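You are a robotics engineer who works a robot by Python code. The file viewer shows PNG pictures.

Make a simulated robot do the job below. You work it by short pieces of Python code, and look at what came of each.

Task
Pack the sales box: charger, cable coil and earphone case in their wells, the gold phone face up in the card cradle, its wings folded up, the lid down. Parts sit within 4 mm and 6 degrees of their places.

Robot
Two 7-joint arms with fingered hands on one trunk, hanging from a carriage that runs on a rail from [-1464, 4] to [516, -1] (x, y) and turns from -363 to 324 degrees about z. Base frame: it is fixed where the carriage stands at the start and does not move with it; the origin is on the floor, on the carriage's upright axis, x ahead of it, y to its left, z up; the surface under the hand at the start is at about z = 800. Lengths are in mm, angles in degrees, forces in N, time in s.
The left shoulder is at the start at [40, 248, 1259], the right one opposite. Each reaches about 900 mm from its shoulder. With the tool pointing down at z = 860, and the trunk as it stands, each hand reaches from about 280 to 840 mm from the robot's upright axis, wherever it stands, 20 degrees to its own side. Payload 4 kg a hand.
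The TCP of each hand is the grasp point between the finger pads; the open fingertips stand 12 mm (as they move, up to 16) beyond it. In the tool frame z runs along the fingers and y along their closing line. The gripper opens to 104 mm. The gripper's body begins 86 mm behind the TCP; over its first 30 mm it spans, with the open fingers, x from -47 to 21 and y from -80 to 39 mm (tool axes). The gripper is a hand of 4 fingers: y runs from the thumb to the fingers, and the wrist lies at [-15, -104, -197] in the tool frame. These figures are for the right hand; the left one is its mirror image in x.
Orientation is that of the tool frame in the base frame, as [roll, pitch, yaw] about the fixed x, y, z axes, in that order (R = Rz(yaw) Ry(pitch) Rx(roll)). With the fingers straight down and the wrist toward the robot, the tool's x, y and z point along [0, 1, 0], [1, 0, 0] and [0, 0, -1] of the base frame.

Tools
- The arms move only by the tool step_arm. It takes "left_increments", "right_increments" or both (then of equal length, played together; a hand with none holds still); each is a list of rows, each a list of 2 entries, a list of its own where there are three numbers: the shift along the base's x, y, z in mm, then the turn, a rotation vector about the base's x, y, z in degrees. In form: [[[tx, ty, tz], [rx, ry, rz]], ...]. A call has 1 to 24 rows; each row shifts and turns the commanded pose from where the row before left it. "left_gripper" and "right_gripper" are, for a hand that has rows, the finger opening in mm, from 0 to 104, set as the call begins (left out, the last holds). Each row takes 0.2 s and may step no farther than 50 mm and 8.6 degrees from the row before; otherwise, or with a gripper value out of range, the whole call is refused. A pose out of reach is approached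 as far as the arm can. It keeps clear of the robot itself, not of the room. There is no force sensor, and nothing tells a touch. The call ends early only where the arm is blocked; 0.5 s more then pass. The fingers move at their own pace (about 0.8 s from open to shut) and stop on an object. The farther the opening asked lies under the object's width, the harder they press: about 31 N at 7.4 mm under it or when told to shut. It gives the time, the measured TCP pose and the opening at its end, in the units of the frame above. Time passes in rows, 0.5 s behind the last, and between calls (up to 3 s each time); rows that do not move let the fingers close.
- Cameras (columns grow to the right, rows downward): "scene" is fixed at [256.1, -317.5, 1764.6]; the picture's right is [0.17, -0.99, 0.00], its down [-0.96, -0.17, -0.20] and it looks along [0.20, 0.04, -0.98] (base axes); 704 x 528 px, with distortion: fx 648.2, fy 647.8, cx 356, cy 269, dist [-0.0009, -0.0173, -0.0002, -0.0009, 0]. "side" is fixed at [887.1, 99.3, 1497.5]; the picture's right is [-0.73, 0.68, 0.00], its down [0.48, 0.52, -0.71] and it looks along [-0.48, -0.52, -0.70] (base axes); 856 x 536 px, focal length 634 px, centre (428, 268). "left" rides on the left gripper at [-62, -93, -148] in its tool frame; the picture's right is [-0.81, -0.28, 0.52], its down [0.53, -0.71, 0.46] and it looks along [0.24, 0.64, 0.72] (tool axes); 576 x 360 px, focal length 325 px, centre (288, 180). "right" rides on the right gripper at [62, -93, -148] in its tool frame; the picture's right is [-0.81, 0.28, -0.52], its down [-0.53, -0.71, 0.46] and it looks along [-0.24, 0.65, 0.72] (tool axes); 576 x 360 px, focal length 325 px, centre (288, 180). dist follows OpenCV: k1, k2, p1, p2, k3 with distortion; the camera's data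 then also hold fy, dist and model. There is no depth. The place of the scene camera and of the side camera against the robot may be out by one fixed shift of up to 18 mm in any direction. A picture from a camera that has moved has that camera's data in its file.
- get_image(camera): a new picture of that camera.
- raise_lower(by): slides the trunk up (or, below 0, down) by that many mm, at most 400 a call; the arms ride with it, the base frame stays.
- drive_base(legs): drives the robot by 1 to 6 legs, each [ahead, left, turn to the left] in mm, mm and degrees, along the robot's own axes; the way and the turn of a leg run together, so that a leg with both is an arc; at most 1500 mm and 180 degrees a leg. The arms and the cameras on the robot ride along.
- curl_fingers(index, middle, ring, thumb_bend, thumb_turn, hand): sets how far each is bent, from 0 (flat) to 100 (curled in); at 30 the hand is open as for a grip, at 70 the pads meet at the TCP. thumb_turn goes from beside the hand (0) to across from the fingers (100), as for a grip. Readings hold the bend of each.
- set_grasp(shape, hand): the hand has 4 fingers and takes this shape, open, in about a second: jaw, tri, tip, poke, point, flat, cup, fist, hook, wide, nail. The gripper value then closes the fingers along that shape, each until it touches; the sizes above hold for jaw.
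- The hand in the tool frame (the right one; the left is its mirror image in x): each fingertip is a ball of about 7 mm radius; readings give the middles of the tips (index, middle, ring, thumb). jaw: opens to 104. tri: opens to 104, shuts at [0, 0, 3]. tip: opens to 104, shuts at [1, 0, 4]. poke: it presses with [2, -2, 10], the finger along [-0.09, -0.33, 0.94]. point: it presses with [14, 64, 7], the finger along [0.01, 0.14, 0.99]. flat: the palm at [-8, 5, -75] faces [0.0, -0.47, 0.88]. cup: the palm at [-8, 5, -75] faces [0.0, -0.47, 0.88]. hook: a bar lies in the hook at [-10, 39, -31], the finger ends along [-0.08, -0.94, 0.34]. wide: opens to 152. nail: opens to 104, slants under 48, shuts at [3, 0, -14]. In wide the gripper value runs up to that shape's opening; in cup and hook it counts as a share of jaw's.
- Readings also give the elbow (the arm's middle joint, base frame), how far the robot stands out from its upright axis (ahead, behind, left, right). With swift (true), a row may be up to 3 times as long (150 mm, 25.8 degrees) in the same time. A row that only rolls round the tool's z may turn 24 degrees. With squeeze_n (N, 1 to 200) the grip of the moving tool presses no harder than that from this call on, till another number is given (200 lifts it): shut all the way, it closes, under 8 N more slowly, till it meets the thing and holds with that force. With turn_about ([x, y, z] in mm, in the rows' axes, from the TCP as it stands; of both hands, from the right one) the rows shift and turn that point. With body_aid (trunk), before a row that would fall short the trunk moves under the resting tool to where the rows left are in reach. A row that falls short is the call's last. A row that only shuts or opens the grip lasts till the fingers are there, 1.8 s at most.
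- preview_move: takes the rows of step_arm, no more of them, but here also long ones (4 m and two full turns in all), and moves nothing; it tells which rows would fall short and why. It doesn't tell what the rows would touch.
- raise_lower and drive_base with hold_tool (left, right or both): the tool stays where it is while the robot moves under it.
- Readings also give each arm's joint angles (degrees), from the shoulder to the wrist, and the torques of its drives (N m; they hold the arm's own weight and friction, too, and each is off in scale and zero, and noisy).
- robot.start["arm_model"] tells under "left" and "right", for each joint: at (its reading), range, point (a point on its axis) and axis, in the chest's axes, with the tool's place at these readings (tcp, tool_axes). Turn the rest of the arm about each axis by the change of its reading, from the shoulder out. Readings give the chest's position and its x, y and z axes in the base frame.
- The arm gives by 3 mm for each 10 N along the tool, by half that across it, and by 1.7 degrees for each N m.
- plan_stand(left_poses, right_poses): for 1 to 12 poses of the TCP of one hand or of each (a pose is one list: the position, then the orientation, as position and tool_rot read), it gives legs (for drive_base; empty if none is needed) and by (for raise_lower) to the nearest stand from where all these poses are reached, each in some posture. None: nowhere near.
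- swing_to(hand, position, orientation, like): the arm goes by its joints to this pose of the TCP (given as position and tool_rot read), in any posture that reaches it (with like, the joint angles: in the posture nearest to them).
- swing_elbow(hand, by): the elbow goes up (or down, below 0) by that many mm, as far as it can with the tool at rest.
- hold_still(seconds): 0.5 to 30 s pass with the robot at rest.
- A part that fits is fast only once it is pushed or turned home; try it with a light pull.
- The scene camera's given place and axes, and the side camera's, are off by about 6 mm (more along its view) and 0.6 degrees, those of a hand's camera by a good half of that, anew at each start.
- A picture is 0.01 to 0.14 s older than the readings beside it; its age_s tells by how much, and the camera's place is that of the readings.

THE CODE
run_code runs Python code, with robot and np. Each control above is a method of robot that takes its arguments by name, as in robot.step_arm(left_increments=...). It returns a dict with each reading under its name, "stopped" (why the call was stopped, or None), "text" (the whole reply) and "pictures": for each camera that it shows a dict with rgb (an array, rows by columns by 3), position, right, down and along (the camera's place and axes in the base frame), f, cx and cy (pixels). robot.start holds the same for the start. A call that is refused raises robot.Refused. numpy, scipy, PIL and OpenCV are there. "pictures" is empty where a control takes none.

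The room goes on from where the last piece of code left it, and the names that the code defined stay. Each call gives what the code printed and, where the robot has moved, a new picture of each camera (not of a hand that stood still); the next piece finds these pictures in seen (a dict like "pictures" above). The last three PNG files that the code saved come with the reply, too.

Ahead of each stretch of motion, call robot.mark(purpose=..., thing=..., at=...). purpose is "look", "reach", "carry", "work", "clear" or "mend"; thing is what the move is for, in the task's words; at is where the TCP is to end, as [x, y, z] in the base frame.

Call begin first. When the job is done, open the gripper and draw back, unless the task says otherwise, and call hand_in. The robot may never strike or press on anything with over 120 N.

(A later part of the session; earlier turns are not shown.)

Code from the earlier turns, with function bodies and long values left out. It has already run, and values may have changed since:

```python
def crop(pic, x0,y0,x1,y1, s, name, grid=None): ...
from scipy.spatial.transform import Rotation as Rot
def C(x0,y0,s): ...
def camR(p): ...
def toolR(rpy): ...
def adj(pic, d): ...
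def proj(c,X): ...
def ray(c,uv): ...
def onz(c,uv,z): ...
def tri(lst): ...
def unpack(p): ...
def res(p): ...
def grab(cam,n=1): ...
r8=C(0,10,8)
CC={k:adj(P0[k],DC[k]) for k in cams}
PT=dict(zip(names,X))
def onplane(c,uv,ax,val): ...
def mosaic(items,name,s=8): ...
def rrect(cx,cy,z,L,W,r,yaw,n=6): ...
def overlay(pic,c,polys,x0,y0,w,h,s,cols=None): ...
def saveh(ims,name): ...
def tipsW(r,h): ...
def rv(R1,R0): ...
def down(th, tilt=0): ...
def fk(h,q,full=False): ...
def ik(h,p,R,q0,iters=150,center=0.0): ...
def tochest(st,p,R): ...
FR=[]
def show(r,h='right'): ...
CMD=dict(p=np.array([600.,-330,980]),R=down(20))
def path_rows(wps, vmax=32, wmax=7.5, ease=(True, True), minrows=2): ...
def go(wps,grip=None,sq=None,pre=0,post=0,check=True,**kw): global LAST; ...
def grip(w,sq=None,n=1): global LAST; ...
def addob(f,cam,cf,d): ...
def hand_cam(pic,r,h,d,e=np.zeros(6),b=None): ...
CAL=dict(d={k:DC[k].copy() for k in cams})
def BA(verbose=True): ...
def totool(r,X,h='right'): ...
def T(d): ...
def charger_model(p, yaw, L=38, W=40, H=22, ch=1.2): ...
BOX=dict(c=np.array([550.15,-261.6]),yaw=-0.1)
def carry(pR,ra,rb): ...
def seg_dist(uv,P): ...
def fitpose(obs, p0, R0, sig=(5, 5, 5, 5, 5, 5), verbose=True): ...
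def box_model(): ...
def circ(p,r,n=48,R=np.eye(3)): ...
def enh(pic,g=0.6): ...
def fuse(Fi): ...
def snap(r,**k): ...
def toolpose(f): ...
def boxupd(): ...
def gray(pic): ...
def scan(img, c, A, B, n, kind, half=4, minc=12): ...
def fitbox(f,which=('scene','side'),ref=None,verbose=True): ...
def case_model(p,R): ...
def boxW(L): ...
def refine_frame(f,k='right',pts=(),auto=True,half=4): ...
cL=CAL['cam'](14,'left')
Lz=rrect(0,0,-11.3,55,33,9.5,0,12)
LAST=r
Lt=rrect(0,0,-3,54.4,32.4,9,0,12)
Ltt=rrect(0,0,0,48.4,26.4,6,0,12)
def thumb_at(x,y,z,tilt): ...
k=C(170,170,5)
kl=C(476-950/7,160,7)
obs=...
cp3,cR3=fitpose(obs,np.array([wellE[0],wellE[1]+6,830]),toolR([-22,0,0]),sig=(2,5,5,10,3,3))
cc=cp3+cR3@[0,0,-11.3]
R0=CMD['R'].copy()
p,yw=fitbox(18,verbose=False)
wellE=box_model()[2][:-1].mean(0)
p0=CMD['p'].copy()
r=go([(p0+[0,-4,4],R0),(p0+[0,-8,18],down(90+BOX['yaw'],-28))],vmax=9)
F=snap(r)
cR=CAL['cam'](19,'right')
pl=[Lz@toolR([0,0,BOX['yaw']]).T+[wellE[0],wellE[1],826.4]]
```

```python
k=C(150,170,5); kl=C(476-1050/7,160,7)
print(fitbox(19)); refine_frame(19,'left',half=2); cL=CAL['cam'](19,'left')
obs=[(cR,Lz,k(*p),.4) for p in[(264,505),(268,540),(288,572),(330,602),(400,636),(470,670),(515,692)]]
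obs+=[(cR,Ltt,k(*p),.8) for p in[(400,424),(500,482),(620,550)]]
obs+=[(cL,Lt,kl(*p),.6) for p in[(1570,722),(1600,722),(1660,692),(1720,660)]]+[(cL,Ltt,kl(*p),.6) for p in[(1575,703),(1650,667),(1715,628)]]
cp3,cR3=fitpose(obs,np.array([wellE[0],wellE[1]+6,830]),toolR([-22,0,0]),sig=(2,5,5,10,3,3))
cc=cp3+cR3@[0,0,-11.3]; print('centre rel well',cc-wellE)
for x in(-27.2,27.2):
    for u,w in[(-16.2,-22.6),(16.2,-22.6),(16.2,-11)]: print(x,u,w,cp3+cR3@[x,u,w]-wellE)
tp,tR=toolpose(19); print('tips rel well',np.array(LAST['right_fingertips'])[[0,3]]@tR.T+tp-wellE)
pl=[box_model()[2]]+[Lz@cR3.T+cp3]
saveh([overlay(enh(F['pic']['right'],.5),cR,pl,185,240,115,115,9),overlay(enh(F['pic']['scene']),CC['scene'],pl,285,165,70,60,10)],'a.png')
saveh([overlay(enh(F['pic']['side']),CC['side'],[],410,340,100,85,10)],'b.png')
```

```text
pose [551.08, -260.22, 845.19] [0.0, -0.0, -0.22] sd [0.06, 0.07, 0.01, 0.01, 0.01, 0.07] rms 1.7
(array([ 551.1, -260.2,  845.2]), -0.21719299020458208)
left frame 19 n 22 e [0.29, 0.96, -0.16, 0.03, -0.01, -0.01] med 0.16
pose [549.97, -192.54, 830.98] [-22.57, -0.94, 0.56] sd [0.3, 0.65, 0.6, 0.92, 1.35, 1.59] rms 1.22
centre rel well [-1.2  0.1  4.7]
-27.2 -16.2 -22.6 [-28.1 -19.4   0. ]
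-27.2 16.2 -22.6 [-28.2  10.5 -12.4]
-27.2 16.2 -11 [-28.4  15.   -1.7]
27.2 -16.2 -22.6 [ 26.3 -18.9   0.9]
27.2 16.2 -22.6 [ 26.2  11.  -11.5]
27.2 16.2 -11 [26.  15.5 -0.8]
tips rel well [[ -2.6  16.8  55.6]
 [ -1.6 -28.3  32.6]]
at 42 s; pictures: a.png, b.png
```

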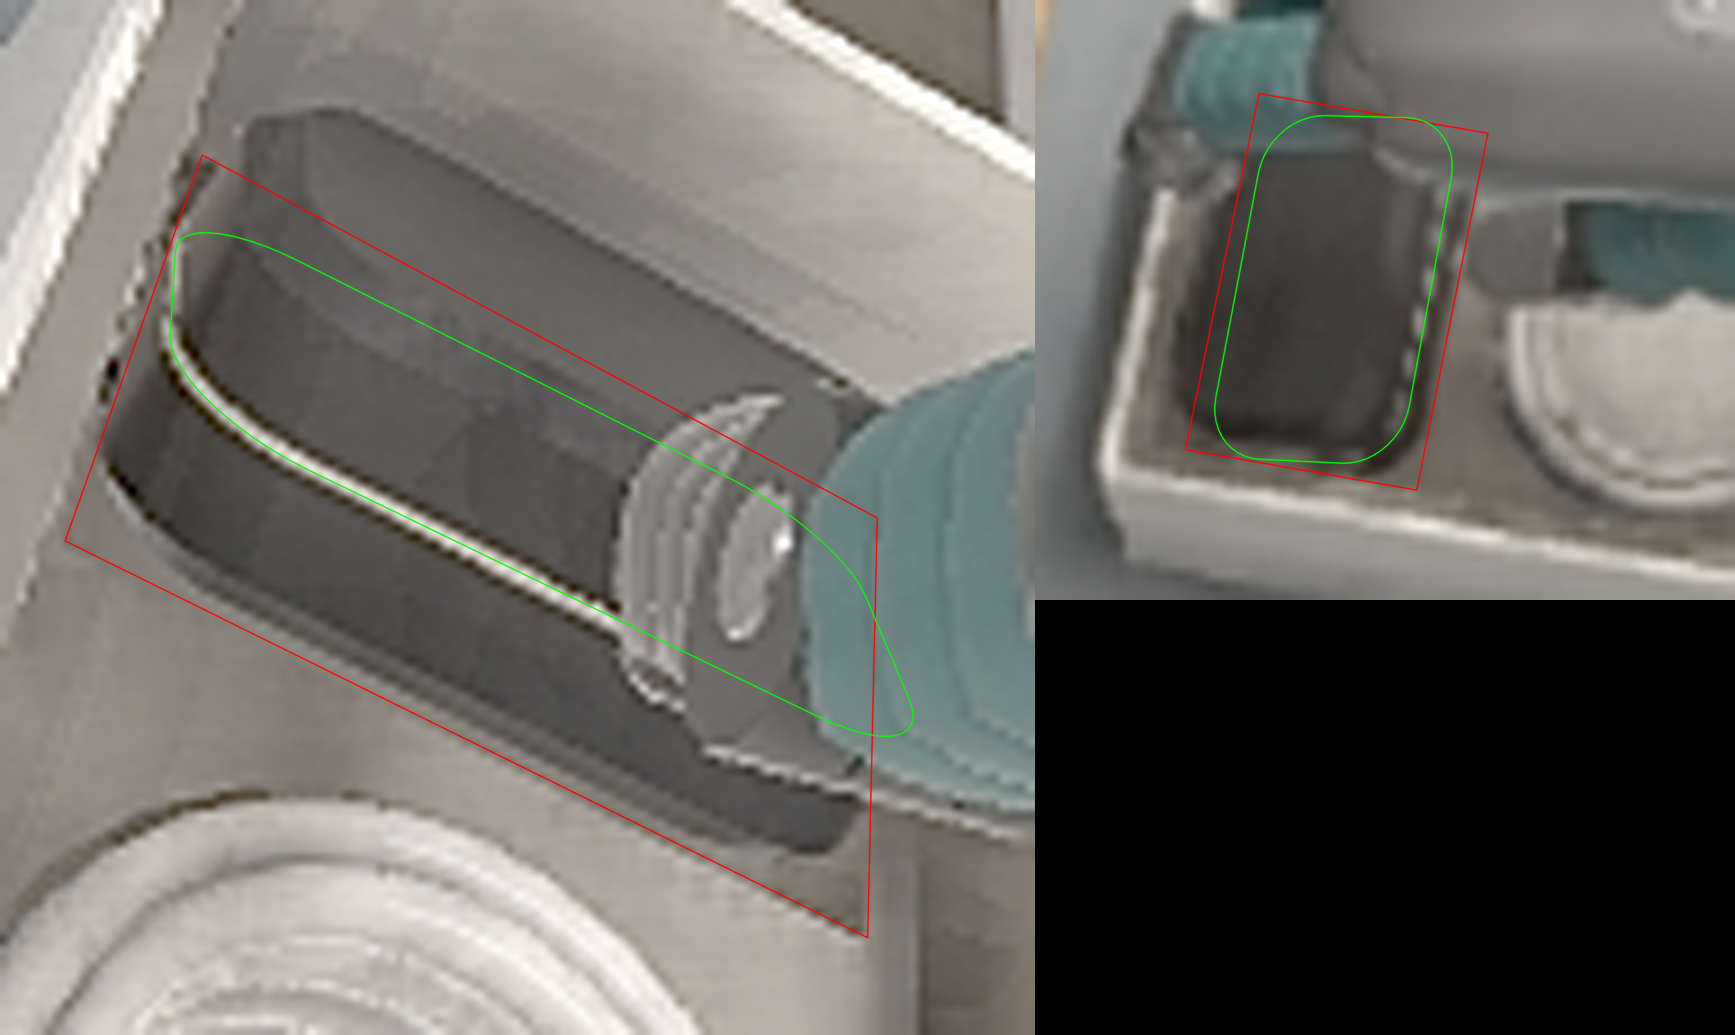

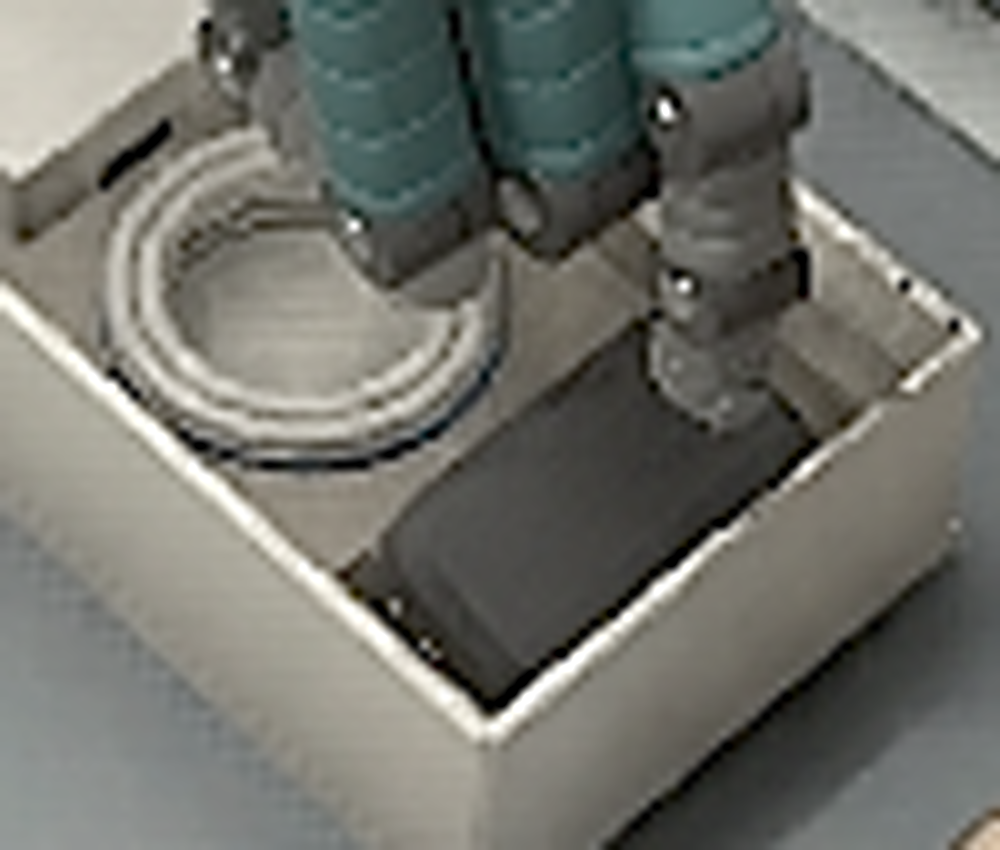

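```python
tt=np.array(LAST['right_fingertips'][3]); derr=tp-CMD['p']; print(derr)
w=[thumb_at(-0.6,-27,20,33),thumb_at(-0.6,-24.5,14.2,34),thumb_at(-0.6,-21,13.8,34),thumb_at(-0.6,-18,13.8,34)]
robot.mark(purpose='mend',thing='earphone case',at=w[-1][0].tolist())
r=go(w,vmax=5,wmax=6)
F=snap(r); print(fitbox(20)); p,yw=fitbox(20,verbose=False); BOX.update(c=p[:2]+[0.1,0],yaw=yw+0.03); wellE=box_model()[2][:-1].mean(0)
refine_frame(20); cR=CAL['cam'](20,'right'); tp,tR=toolpose(20); print('tips rel well',np.array(LAST['right_fingertips'])[[0,3]]@tR.T+tp-wellE)
saveh([overlay(enh(F['pic']['right'],.6),cR,[],170,170,190,190,5),overlay(enh(F['pic']['left']),cL,[],476,160,100,140,7)],'a.png')
```

```text
[-0.2  0.3  0.4]
rows 7 cmd [ 550.2 -192.2  848.8] err [ 0.1  1.  -0.5] [-0.2, -0.1, 0.09]
t 43.8 stopped None pos [550.3, -191.2, 848.3] rot [146.2, 0.1, 179.9] open 37.4 bend [58.0, 100.0, 100.0, 54.0, 100.0]
  tips [[0.5, 20.7, 3.9], [-8.2, -3.8, -59.6], [-25.2, -4.0, -66.1], [-1.0, -30.8, 2.8]] q [18.3, 44.9, -32.4, 82.4, 121.6, -70.6, -94.8] elb [229.4, -465.0, 1037.6] chest [90.7, 0.4, 1259.8] [87.9, 0.5, -0.2]
  tq [12.46, 7.46, 6.15, 5.84, 0.95, -0.02, 0.07]
frame 20
pose [551.02, -257.45, 845.19] [0.0, 0.0, -0.26] sd [0.06, 0.13, 0.01, 0.01, 0.01, 0.07] rms 1.71
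(array([ 551. , -257.5,  845.2]), -0.26434915344653986)
right frame 20 n 33 e [-0.34, 1.16, -0.13, 0.04, 0.02, -0.15] med 0.25
tips rel well [[ -1.8  23.4  40.9]
 [ -0.6 -20.   13.1]]
at 44 s; pictures: scene, right, side, a.png
```

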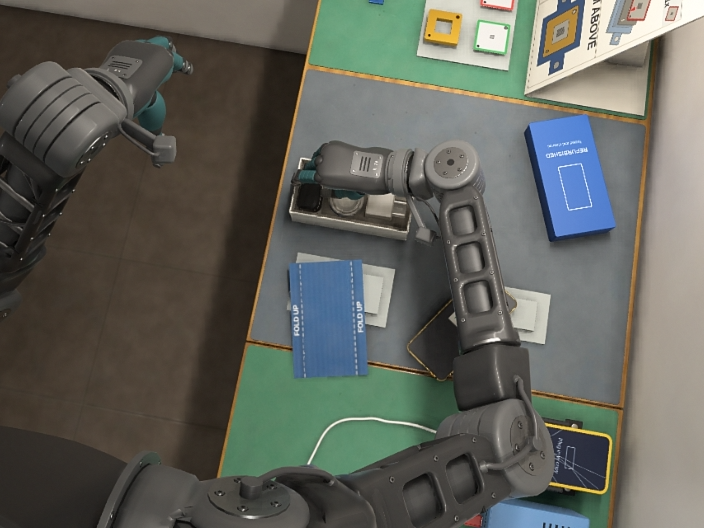

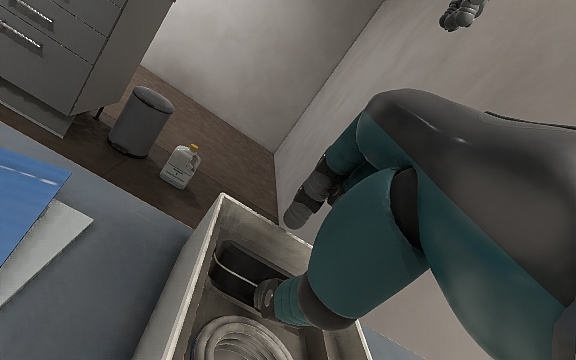

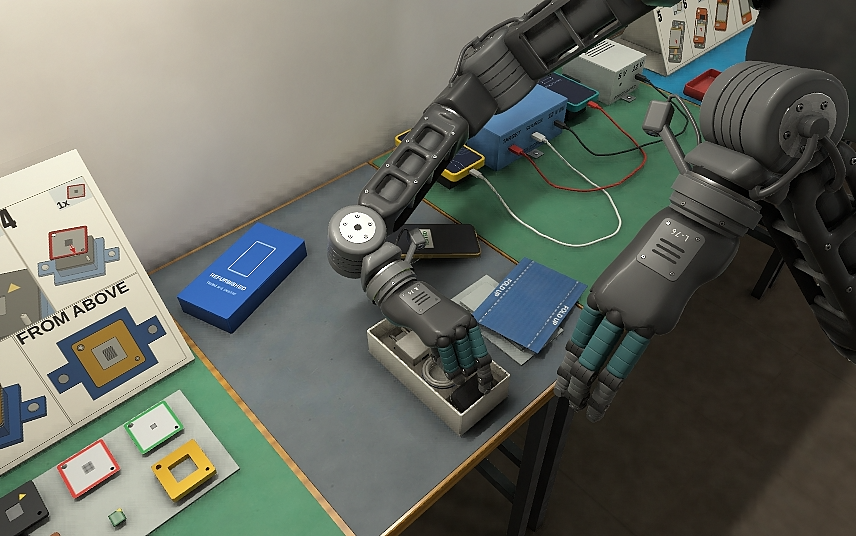

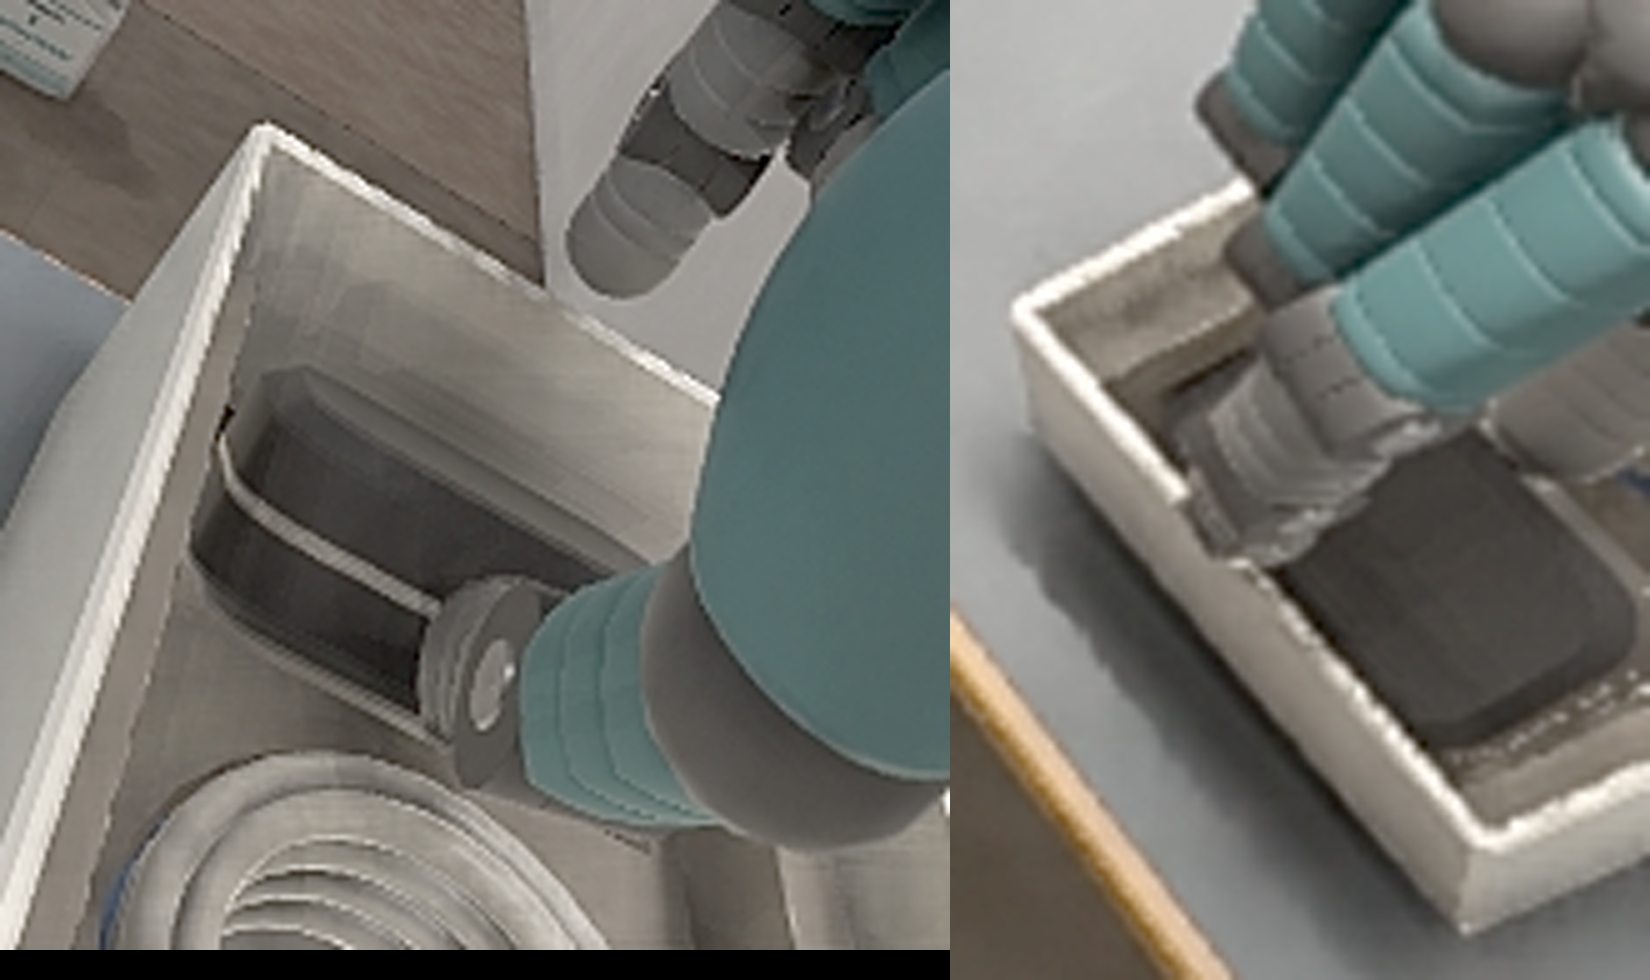

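```python
def depth(f,cf,top,fl):
    c=CAL['cam'](f,'right'); X=PT[top]; zs=np.linspace(795,812,171)
    d=[np.linalg.norm(proj(c,[X[0],X[1],z])[0]-cf(*fl)) for z in zs]; print(f,top,'depth',round(X[2]-zs[np.argmin(d)],1),round(min(d),1))
depth(3,C(0,0,3),'E4',(192,245)); depth(2,C(0,80,4),'E2',(235,466)); depth(9,C(100,40,4),'E2',(615,518)); depth(0,r8,'E2',(135,338)); depth(0,r8,'W1',(686,712))
print({n:PT[n].round(1).tolist() for n in('E1','E2','E3','E4')})
BOXF={16:(551.27,-261.37,-0.2),17:(551.23,-261.31,-0.2),18:(551.17,-260.22,-0.19),19:(551.18,-260.22,-0.19),20:(551.12,-257.45,-0.23)}
keep=dict(BOX)
for f in (17,18,19,20):
    BOX.update(c=np.array(BOXF[f][:2]),yaw=BOXF[f][2]); refine_frame(f); c=CAL['cam'](f,'right'); wE=box_model()[2][:-1].mean(0)
    p=wE+[-1.2,5,15]; R=toolR([-22,0,0]); img=gray(FR[f]['pic']['right'])
    for it in range(3):
        ob=[]
        for A,B in [([-18,-16.5,-11.3],[-6,-16.5,-11.3]),([-25.5,-12.8,-11.3],[-22.5,-15.4,-11.3]),([-27.5,-6,-11.3],[-27.5,0,-11.3])]:
            for X,uv in scan(img,c,R@A+p,R@B+p,6,'ridge',3,15): ob.append((c,Lz,uv,.3))
        for X,uv in scan(img,c,R@[-18,-13.2,0]+p,R@[-4,-13.2,0]+p,6,'abs',2,2): pass
        p,R=fitpose(ob,p,R,sig=(1,3,3,.01,.01,1),verbose=False)
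    n=R@[0,-16.5,-11.3]+p-wE; d=ray(c,proj(c,R@[-12,-16.5,-11.3]+p)[0]); 
    print(f,len(ob),'zip line y,z',n[1:].round(2).tolist(),'view slope',round(d[2]/d[1],2),'z at y=-14.3:',round(n[2]+(-14.3-n[1])*d[2]/d[1],2),'yaw',Rot.from_matrix(R).as_euler('xyz',degrees=True)[2].round(2),'x',round(n[0],2))
BOX.update(keep)
saveh([overlay(enh(FR[f]['pic']['right'],.5),cR,[],200,225,85,105,8) for f in(17,20)],'a.png')
```

```text
3 E4 depth 12.0 0.5
2 E2 depth 11.2 0.3
9 E2 depth 10.7 0.9
0 E2 depth 10.9 0.5
0 W1 depth 10.8 0.2
{'E1': [579.2, -216.6, 815.8], 'E2': [579.4, -180.9, 815.8], 'E3': [521.9, -216.5, 815.9], 'E4': [522.0, -181.1, 815.9]}
right frame 17 n 32 e [-1.63, 0.12, -0.35, 0.02, 0.01, -0.06] med 0.28
17 18 zip line y,z [-14.79, 10.46] view slope -0.69 z at y=-14.3: 10.12 yaw -0.03 x -1.08
right frame 18 n 33 e [-0.34, 0.12, -0.65, 0.02, 0.01, -0.06] med 0.24
18 18 zip line y,z [-14.63, 10.3] view slope -0.69 z at y=-14.3: 10.07 yaw 0.02 x -1.09
right frame 19 n 33 e [-0.39, -0.51, -0.68, 0.0, -0.0, -0.05] med 0.36
19 18 zip line y,z [-14.12, 9.83] view slope -0.95 z at y=-14.3: 10.0 yaw -0.02 x -1.09
right frame 20 n 33 e [-0.33, 1.18, -0.13, 0.04, 0.02, -0.15] med 0.29
20 18 zip line y,z [-14.8, 11.13] view slope -0.69 z at y=-14.3: 10.79 yaw 0.12 x -1.27
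at 44 s; pictures: a.png
```

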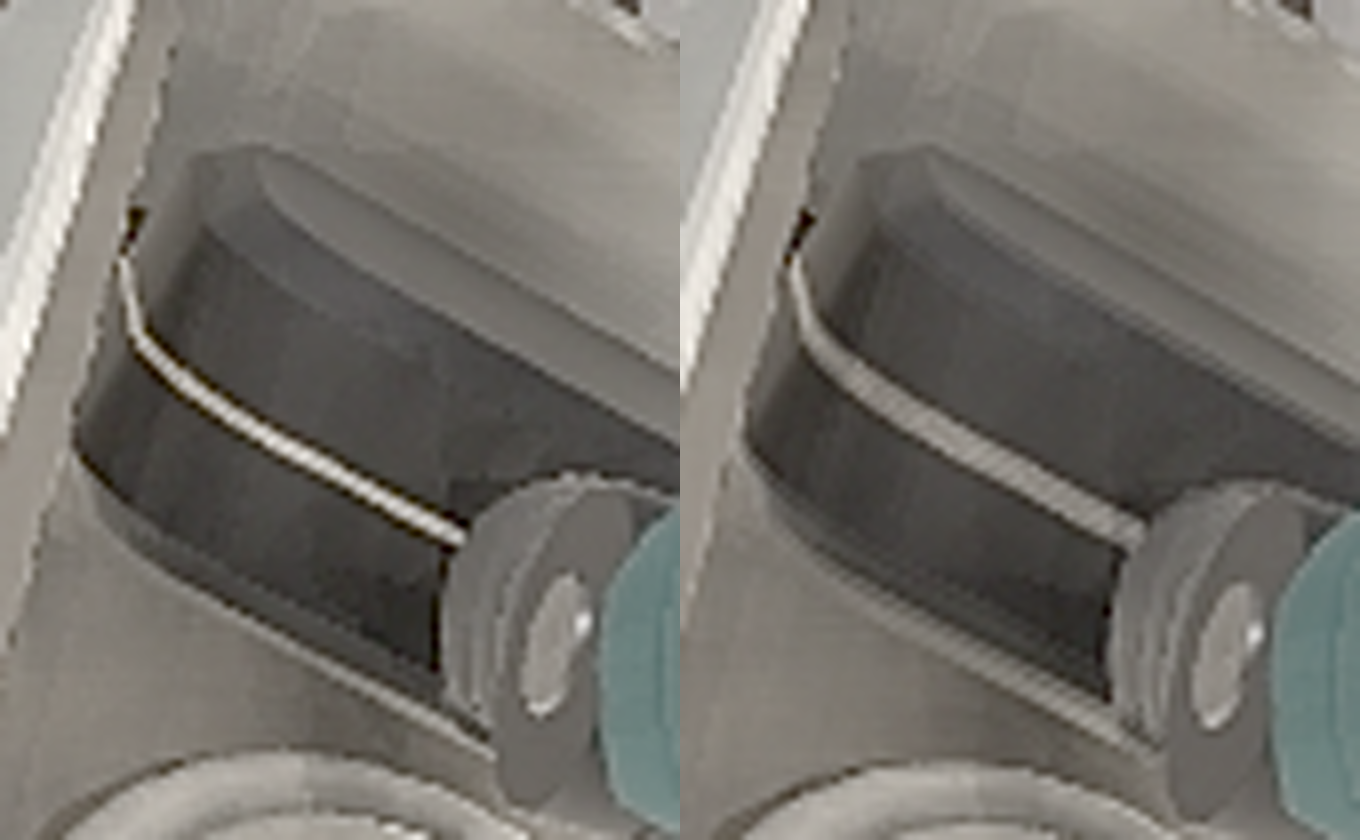

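```python
G=[grab('right',1)[0] for i in range(3)]
print([g['age_s'] for g in G],[g['position'].tolist() for g in G])
saveh([overlay(enh(g,.5),cR,[],200,225,85,105,6) for g in G],'a.png')
```

```text
[0.084, 0.084, 0.084] [[487.7, -351.5, 920.5], [487.7, -351.5, 920.5], [487.7, -351.5, 920.5]]
at 44 s; pictures: a.png
```

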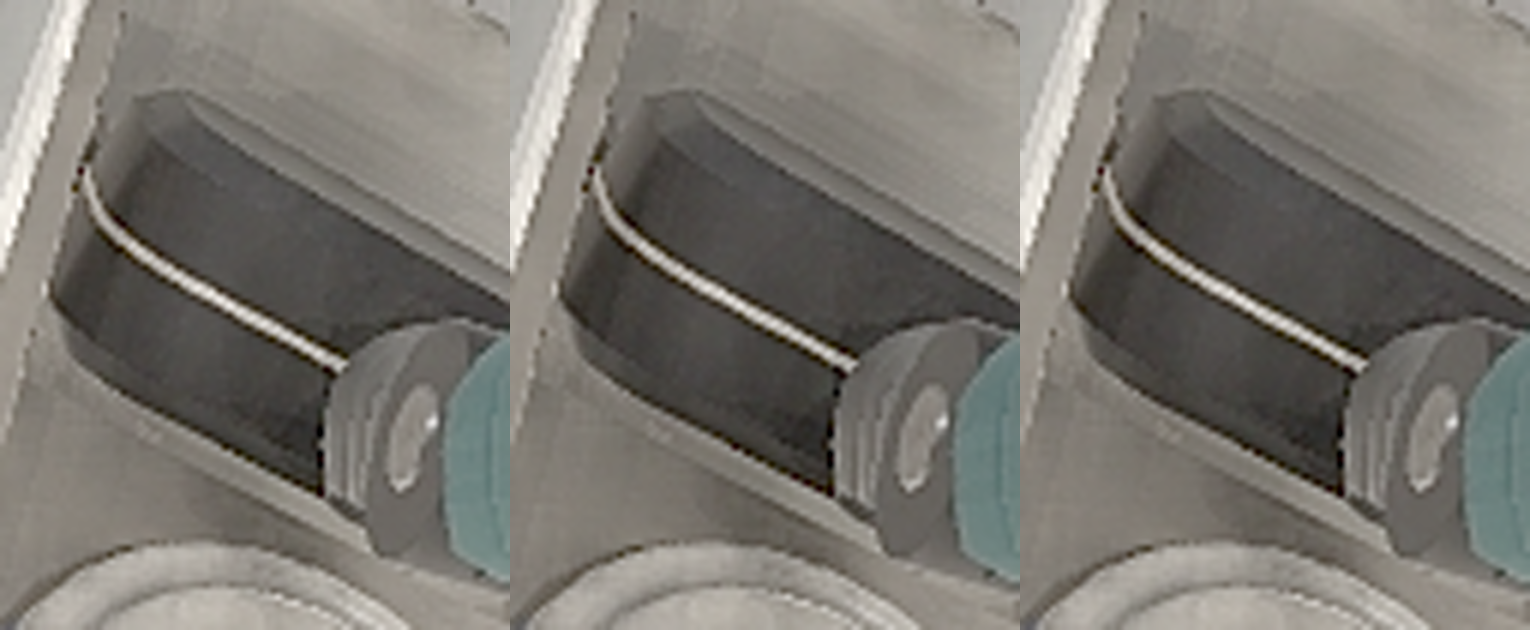

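```python
tt=np.array([-1,-30.3,2.9]); derr=np.array([-0.1,0.8,0.1])
w=[thumb_at(-0.6,-24,17,33),thumb_at(-0.6,-19,29,30),thumb_at(-0.6,-10,31,28),thumb_at(-0.6,-5.5,27.5,28)]
robot.mark(purpose='mend',thing='earphone case',at=thumb_at(-0.6,-12,18.5,28)[0].tolist())
r=go(w,vmax=9,wmax=6)
F=snap(r,n=1); refine_frame(21); cR=CAL['cam'](21,'right'); tp,tR=toolpose(21); print('tips rel well',np.array(LAST['right_fingertips'])[[0,3]]@tR.T+tp-wellE)
pl=[Lz@toolR([0,0,BOX['yaw']]).T+[wellE[0],wellE[1],827]]
saveh([overlay(enh(F['pic']['right'],.6),cR,pl,150,190,210,170,5),overlay(enh(F['pic']['left']),cL,pl,476,160,100,140,6)],'a.png')
```

```text
rows 6 cmd [ 549.9 -174.9  860.1] err [ 1.8 -1.6  0.7] [-0.3, 0.1, 0.03]
t 46.1 stopped None pos [551.7, -176.5, 860.8] rot [152.3, -0.1, 179.8] open 36.6 bend [58.0, 100.0, 100.0, 54.0, 100.0]
  tips [[0.5, 20.7, 3.9], [-8.2, -3.8, -59.6], [-25.2, -4.0, -66.1], [-1.0, -30.8, 2.8]] q [21.1, 47.3, -36.3, 89.2, 116.0, -65.9, -86.5] elb [235.1, -473.3, 1049.3] chest [90.9, 0.3, 1260.1] [87.9, 0.6, -0.2]
  tq [11.53, 7.29, 6.05, 5.48, 0.69, 0.12, 0.09]
frame 21
right frame 21 n 17 e [-1.59, -3.4, -0.97, 0.01, -0.0, -0.07] med 0.5
tips rel well [[ -1.9  35.4  50.8]
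 [ -0.7 -10.7  27.9]]
at 46 s; pictures: scene, right, side, a.png
```

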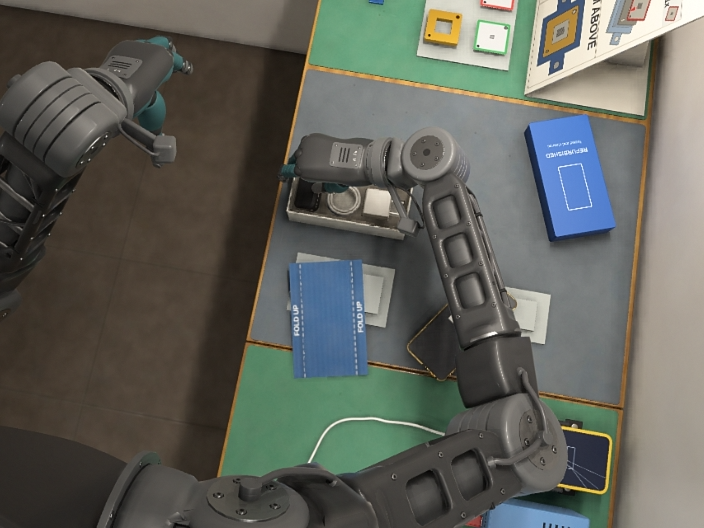

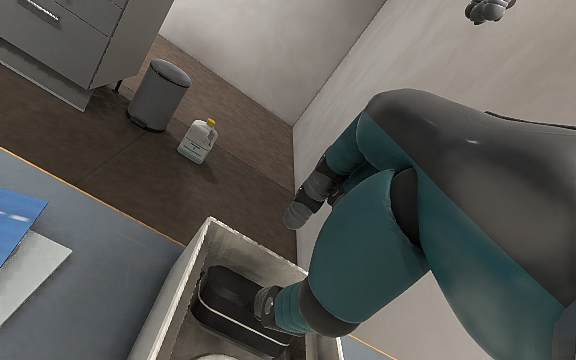

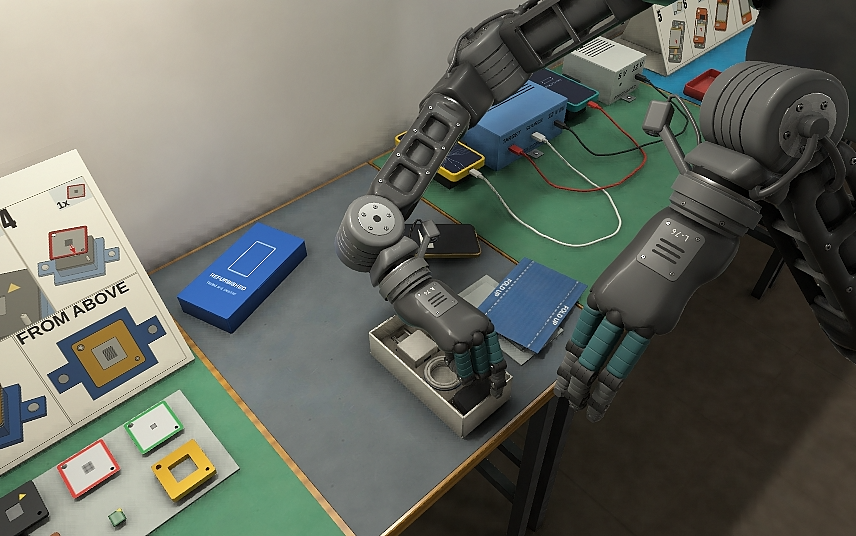

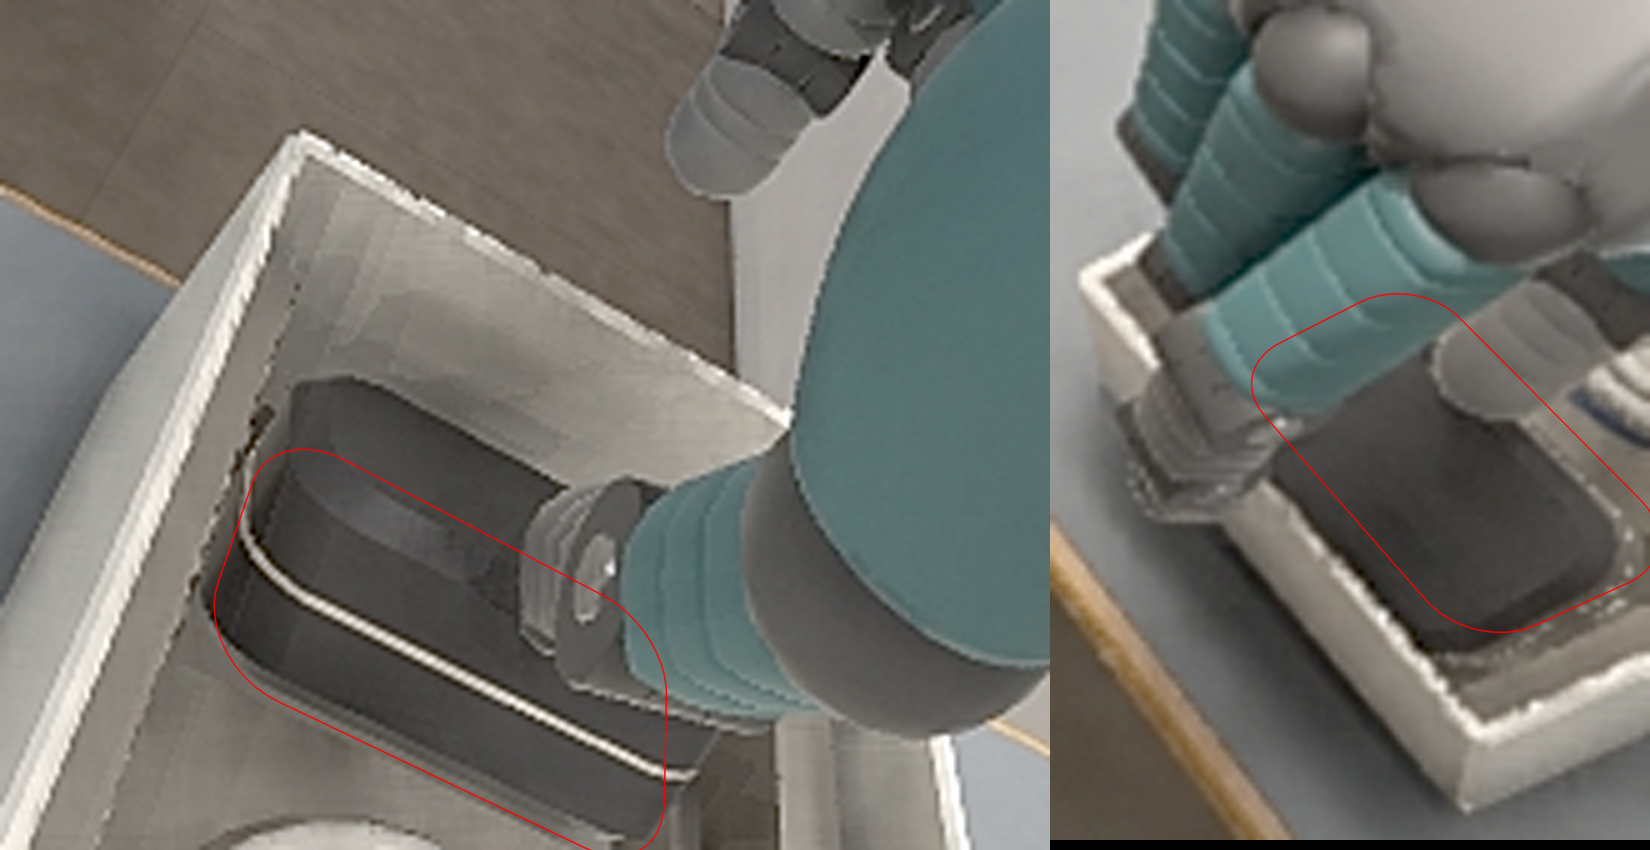

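```python
def track_box(f,guess=None,which=('scene','side')):
    global wellE
    if guess is not None: BOX['c']=BOX['c']+guess
    for i in range(2):
        p,yw=fitbox(f,which,verbose=i==1); BOX.update(c=p[:2],yaw=yw)
    BOX.update(c=p[:2]+[0.1,0],yaw=yw+0.03); wellE=box_model()[2][:-1].mean(0)
track_box(21,[0,3.5]); refine_frame(21); refine_frame(21,'left',half=2); cR=CAL['cam'](21,'right'); cL=CAL['cam'](21,'left')
tp,tR=toolpose(21); print('tips rel well',np.array(LAST['right_fingertips'])[[0,3]]@tR.T+tp-wellE, tp-CMD['p'])
k=C(150,190,5); kl=C(476-1050/6,160,6)
obs=[(cR,Lz,k(*p),.4) for p in[(247,480),(246,528),(268,568),(310,600),(420,657),(560,727),(650,770),(690,775)]]
obs+=[(cR,Ltt,k(*p),.8) for p in[(390,392),(480,443),(560,488)]]
obs+=[(cL,Lt,kl(*p),.6) for p in[(1435,648),(1470,650),(1540,617),(1600,580)]]+[(cL,Ltt,kl(*p),.6) for p in[(1450,628),(1520,595),(1570,560)]]
cp3,cR3=fitpose(obs,np.array([wellE[0],wellE[1]+5,830]),toolR([-22,0,0]),sig=(2,5,5,10,3,3))
for u,w in[(-16.2,-22.6),(-16.2,-11.3),(-16.2,0),(16.2,-22.6),(16.2,-11),(16.2,0)]: print(u,w,cp3+cR3@[0,u,w]-wellE)
pl=[box_model()[2]]+[Lz@cR3.T+cp3]+[Ltt@cR3.T+cp3]+[(np.array(LAST['right_fingertips'])[3]@tR.T+tp)[None]]
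saveh([overlay(enh(F['pic']['right'],.5),cR,pl,180,250,125,110,8),overlay(enh(F['pic']['left']),cL,pl,496,180,80,100,8)],'a.png')
```

```text
pose [550.99, -252.55, 845.19] [-0.0, 0.0, -0.16] sd [0.06, 0.08, 0.01, 0.01, 0.01, 0.07] rms 1.03
right frame 21 n 29 e [-1.83, 0.16, -0.63, 0.02, 0.01, -0.06] med 0.35
left frame 21 n 16 e [0.29, 1.2, -0.16, 0.03, -0.01, -0.01] med 0.26
tips rel well [[ -2.   34.1  51.2]
 [ -0.8 -12.   28.2]] [-0.3 -0.5  0.8]
pose [549.92, -185.18, 830.9] [-21.76, -0.19, -0.67] sd [0.23, 0.45, 0.47, 0.69, 1.08, 1.18] rms 0.7
-16.2 -22.6 [ -1.5 -19.2   0.1]
-16.2 -11.3 [ -1.5 -15.1  10.6]
-16.2 0 [ -1.5 -10.9  21.1]
16.2 -22.6 [ -1.1  10.8 -11.9]
16.2 -11 [-1.1 15.1 -1.2]
16.2 0 [-1.1 19.2  9. ]
at 46 s; pictures: a.png
```

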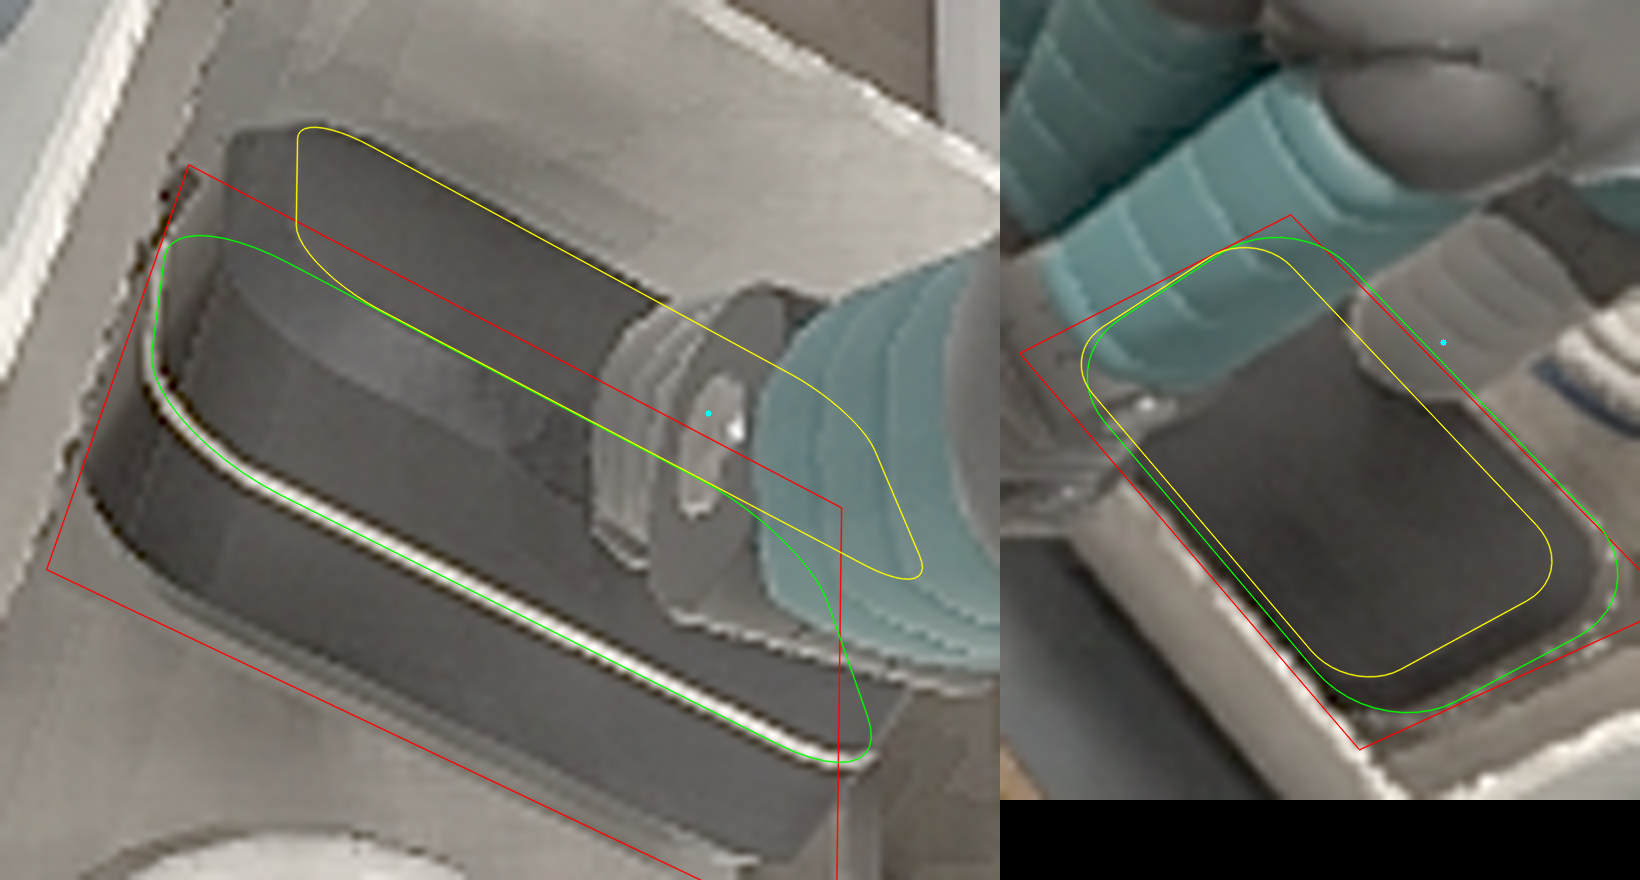

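```python
p0=CMD['p'].copy(); R0=CMD['R'].copy()
robot.mark(purpose='mend',thing='earphone case',at=(p0+[0,-4,-9]).tolist())
r=go([(p0+[0,-0.3,-3.5],R0),(p0+[0,-4,-9],R0)],vmax=3.5)
F=snap(r,n=1); track_box(22); refine_frame(22); cR=CAL['cam'](22,'right'); tp,tR=toolpose(22); print('tips rel well',np.array(LAST['right_fingertips'])[[0,3]]@tR.T+tp-wellE)
pl=[Lz@toolR([0,0,BOX['yaw']]).T+[wellE[0],wellE[1],827]]
saveh([overlay(enh(F['pic']['right'],.6),cR,pl,150,190,210,170,5),overlay(enh(F['pic']['left']),cL,pl,476,160,100,140,6)],'a.png')
```

```text
rows 5 cmd [ 549.9 -178.9  851.1] err [ 0.5 -1.6  1.2] [-0.3, 0.1, 0.03]
t 47.6 stopped None pos [550.4, -180.5, 852.3] rot [152.3, -0.1, 179.8] open 35.3 bend [58.0, 100.0, 100.0, 57.0, 100.0]
  tips [[0.5, 20.7, 3.9], [-8.2, -3.8, -59.6], [-25.2, -4.0, -66.1], [0.9, -28.1, 3.3]] q [20.7, 46.8, -36.2, 87.6, 116.1, -66.4, -88.0] elb [238.0, -471.2, 1048.0] chest [90.9, 0.2, 1260.1] [87.9, 0.5, -0.2]
  tq [12.25, 6.79, 5.61, 5.06, 0.67, 0.09, 0.01]
frame 22
pose [551.06, -249.68, 845.19] [-0.0, 0.0, -0.03] sd [0.06, 0.08, 0.01, 0.01, 0.01, 0.07] rms 0.86
right frame 22 n 30 e [-0.51, 0.12, -0.7, 0.02, 0.01, -0.06] med 0.27
tips rel well [[ -2.   26.8  42. ]
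 [ -2.6 -16.7  19.8]]
at 48 s; pictures: scene, right, side, a.png
```

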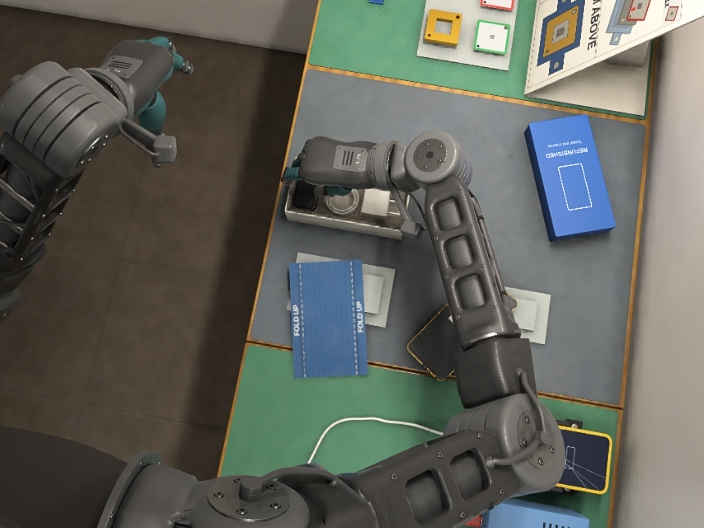

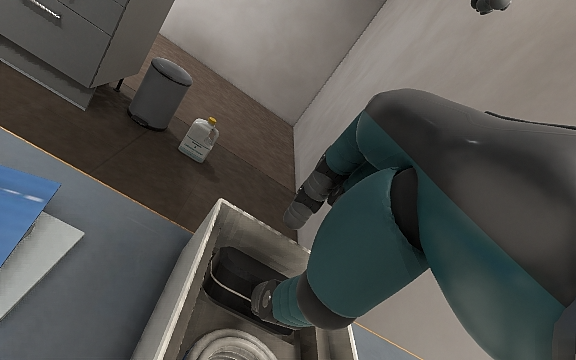

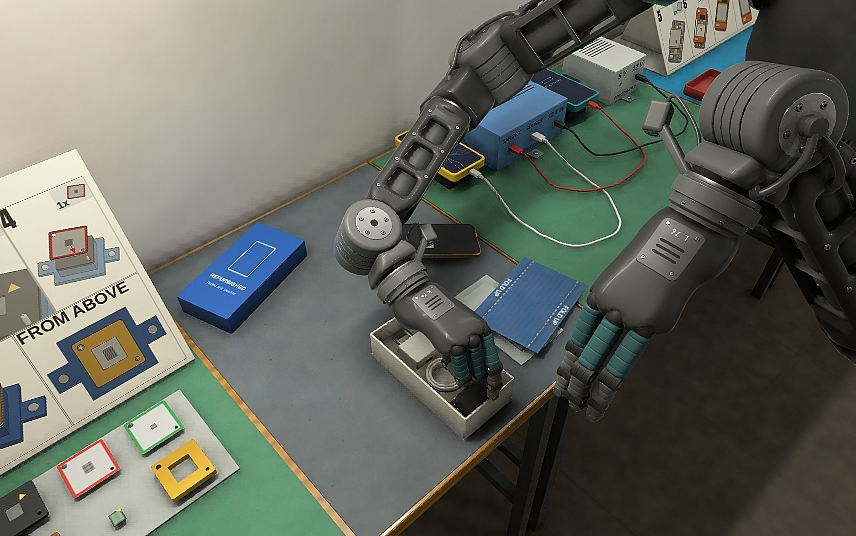

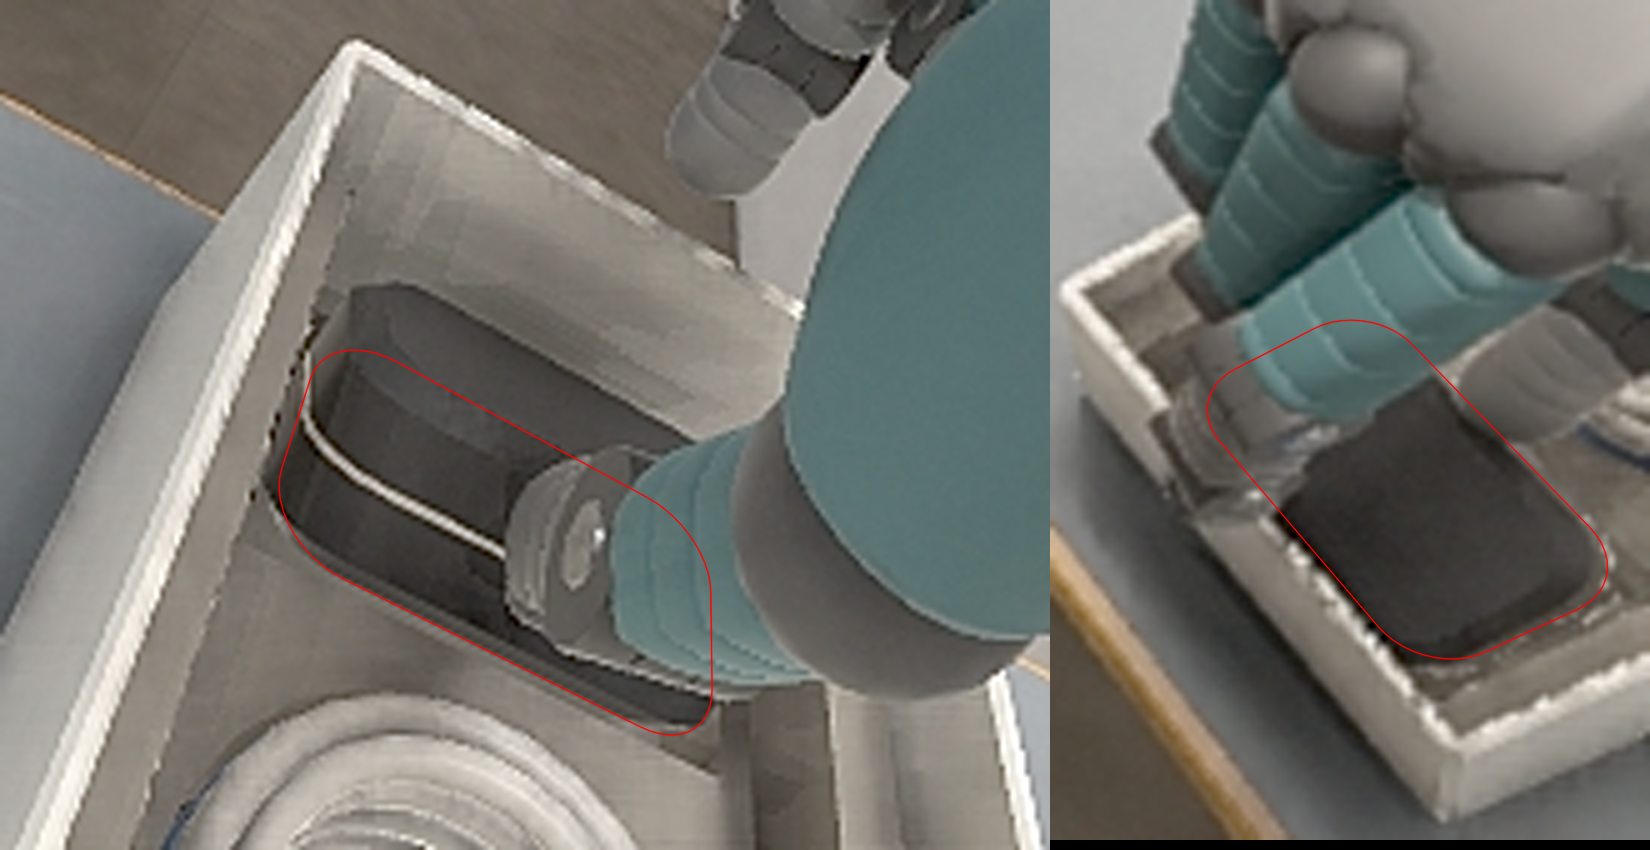

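```python
p0=CMD['p'].copy(); R0=CMD['R'].copy()
Rp=down(90+BOX['yaw'],-37); mid=np.array([0,-0.7,3.6]); derr=np.array([0,-0.3,0.3])
def mid_at(x,y,z,R): return (wellE+[x,y,z]-R@mid-derr,R)
robot.mark(purpose='mend',thing='earphone case',at=mid_at(-1.2,-12.6,19.6,Rp)[0].tolist())
r=go([(p0+[0,-12,9],down(90+BOX['yaw'],-31))],vmax=12,ease=(True,False))
r=go([mid_at(-1.2,-17.4,26,Rp)],grip=9,vmax=10,post=1)
F=snap(r,n=1); track_box(23); refine_frame(23); cR=CAL['cam'](23,'right'); tp,tR=toolpose(23); tw=np.array(LAST['right_fingertips'])[[0,3]]@tR.T+tp; print('tips rel well',tw-wellE,tp-CMD['p'])
refine_frame(23,'left',half=2); cL=CAL['cam'](23,'left')
cpx=wellE+[-1.2,4.4,15.1]; cRx=toolR([-22,0,0])
pl=[Lz@cRx.T+cpx,Ltt@cRx.T+cpx]+[t[None] for t in tw]
saveh([overlay(enh(F['pic']['right'],.6),cR,pl,170,170,170,170,5),overlay(enh(F['pic']['left']),cL,pl,476,160,100,140,6)],'a.png')
saveh([overlay(enh(F['pic']['side']),CC['side'],pl,420,340,90,80,9),overlay(enh(F['pic']['scene']),CC['scene'],pl,280,155,80,70,9)],'b.png')
```

```text
rows 3 cmd [ 549.9 -190.9  860.1] err [ 0.5  1.6 -0.3] [0.0, -0.0, -0.1]
t 48.8 stopped None pos [550.4, -189.3, 859.8] rot [149.0, 0.0, 179.9] open 36.6 bend [58.0, 100.0, 100.0, 52.0, 100.0]
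  tips [[0.5, 20.7, 3.9], [-8.2, -3.8, -59.6], [-25.2, -4.0, -66.1], [-2.9, -31.1, 2.4]] q [19.5, 47.0, -33.9, 86.0, 119.8, -68.8, -91.0] elb [232.2, -473.5, 1046.8] chest [90.7, 0.5, 1260.1] [87.9, 0.6, -0.2]
  tq [12.7, 7.86, 6.86, 5.0, 0.93, -0.12, 0.01]
rows 5 cmd [ 550.  -205.2  844.8] err [ 0.3  0.9 -0.3] [0.0, 0.1, -0.1]
t 50.3 stopped None pos [550.3, -204.3, 844.5] rot [143.0, -0.1, 179.9] open 9.3 bend [67.0, 93.0, 95.0, 66.0, 100.0]
  tips [[1.1, 10.0, 4.3], [-9.1, -3.8, -46.8], [-25.4, -7.3, -55.3], [0.6, -13.5, 2.8]] q [17.9, 44.3, -31.3, 78.5, 124.9, -73.9, -98.7] elb [232.7, -462.4, 1033.8] chest [90.7, 0.6, 1260.1] [87.9, 0.5, -0.2]
  tq [12.04, 8.97, 6.12, 5.62, 0.84, -0.07, 0.07]
frame 23
pose [551.14, -248.92, 845.19] [0.0, -0.0, -0.1] sd [0.06, 0.07, 0.01, 0.01, 0.01, 0.06] rms 0.96
right frame 23 n 40 e [-0.8, 0.19, -0.98, 0.04, 0.01, -0.12] med 0.19
tips rel well [[ -2.9  -8.1  31. ]
 [ -2.6 -27.7  18. ]] [-0.5  0.8 -0.6]
left frame 23 n 30 e [0.42, 0.93, -0.36, 0.04, -0.01, -0.01] med 0.14
at 50 s; pictures: scene, right, side, a.png, b.png
```

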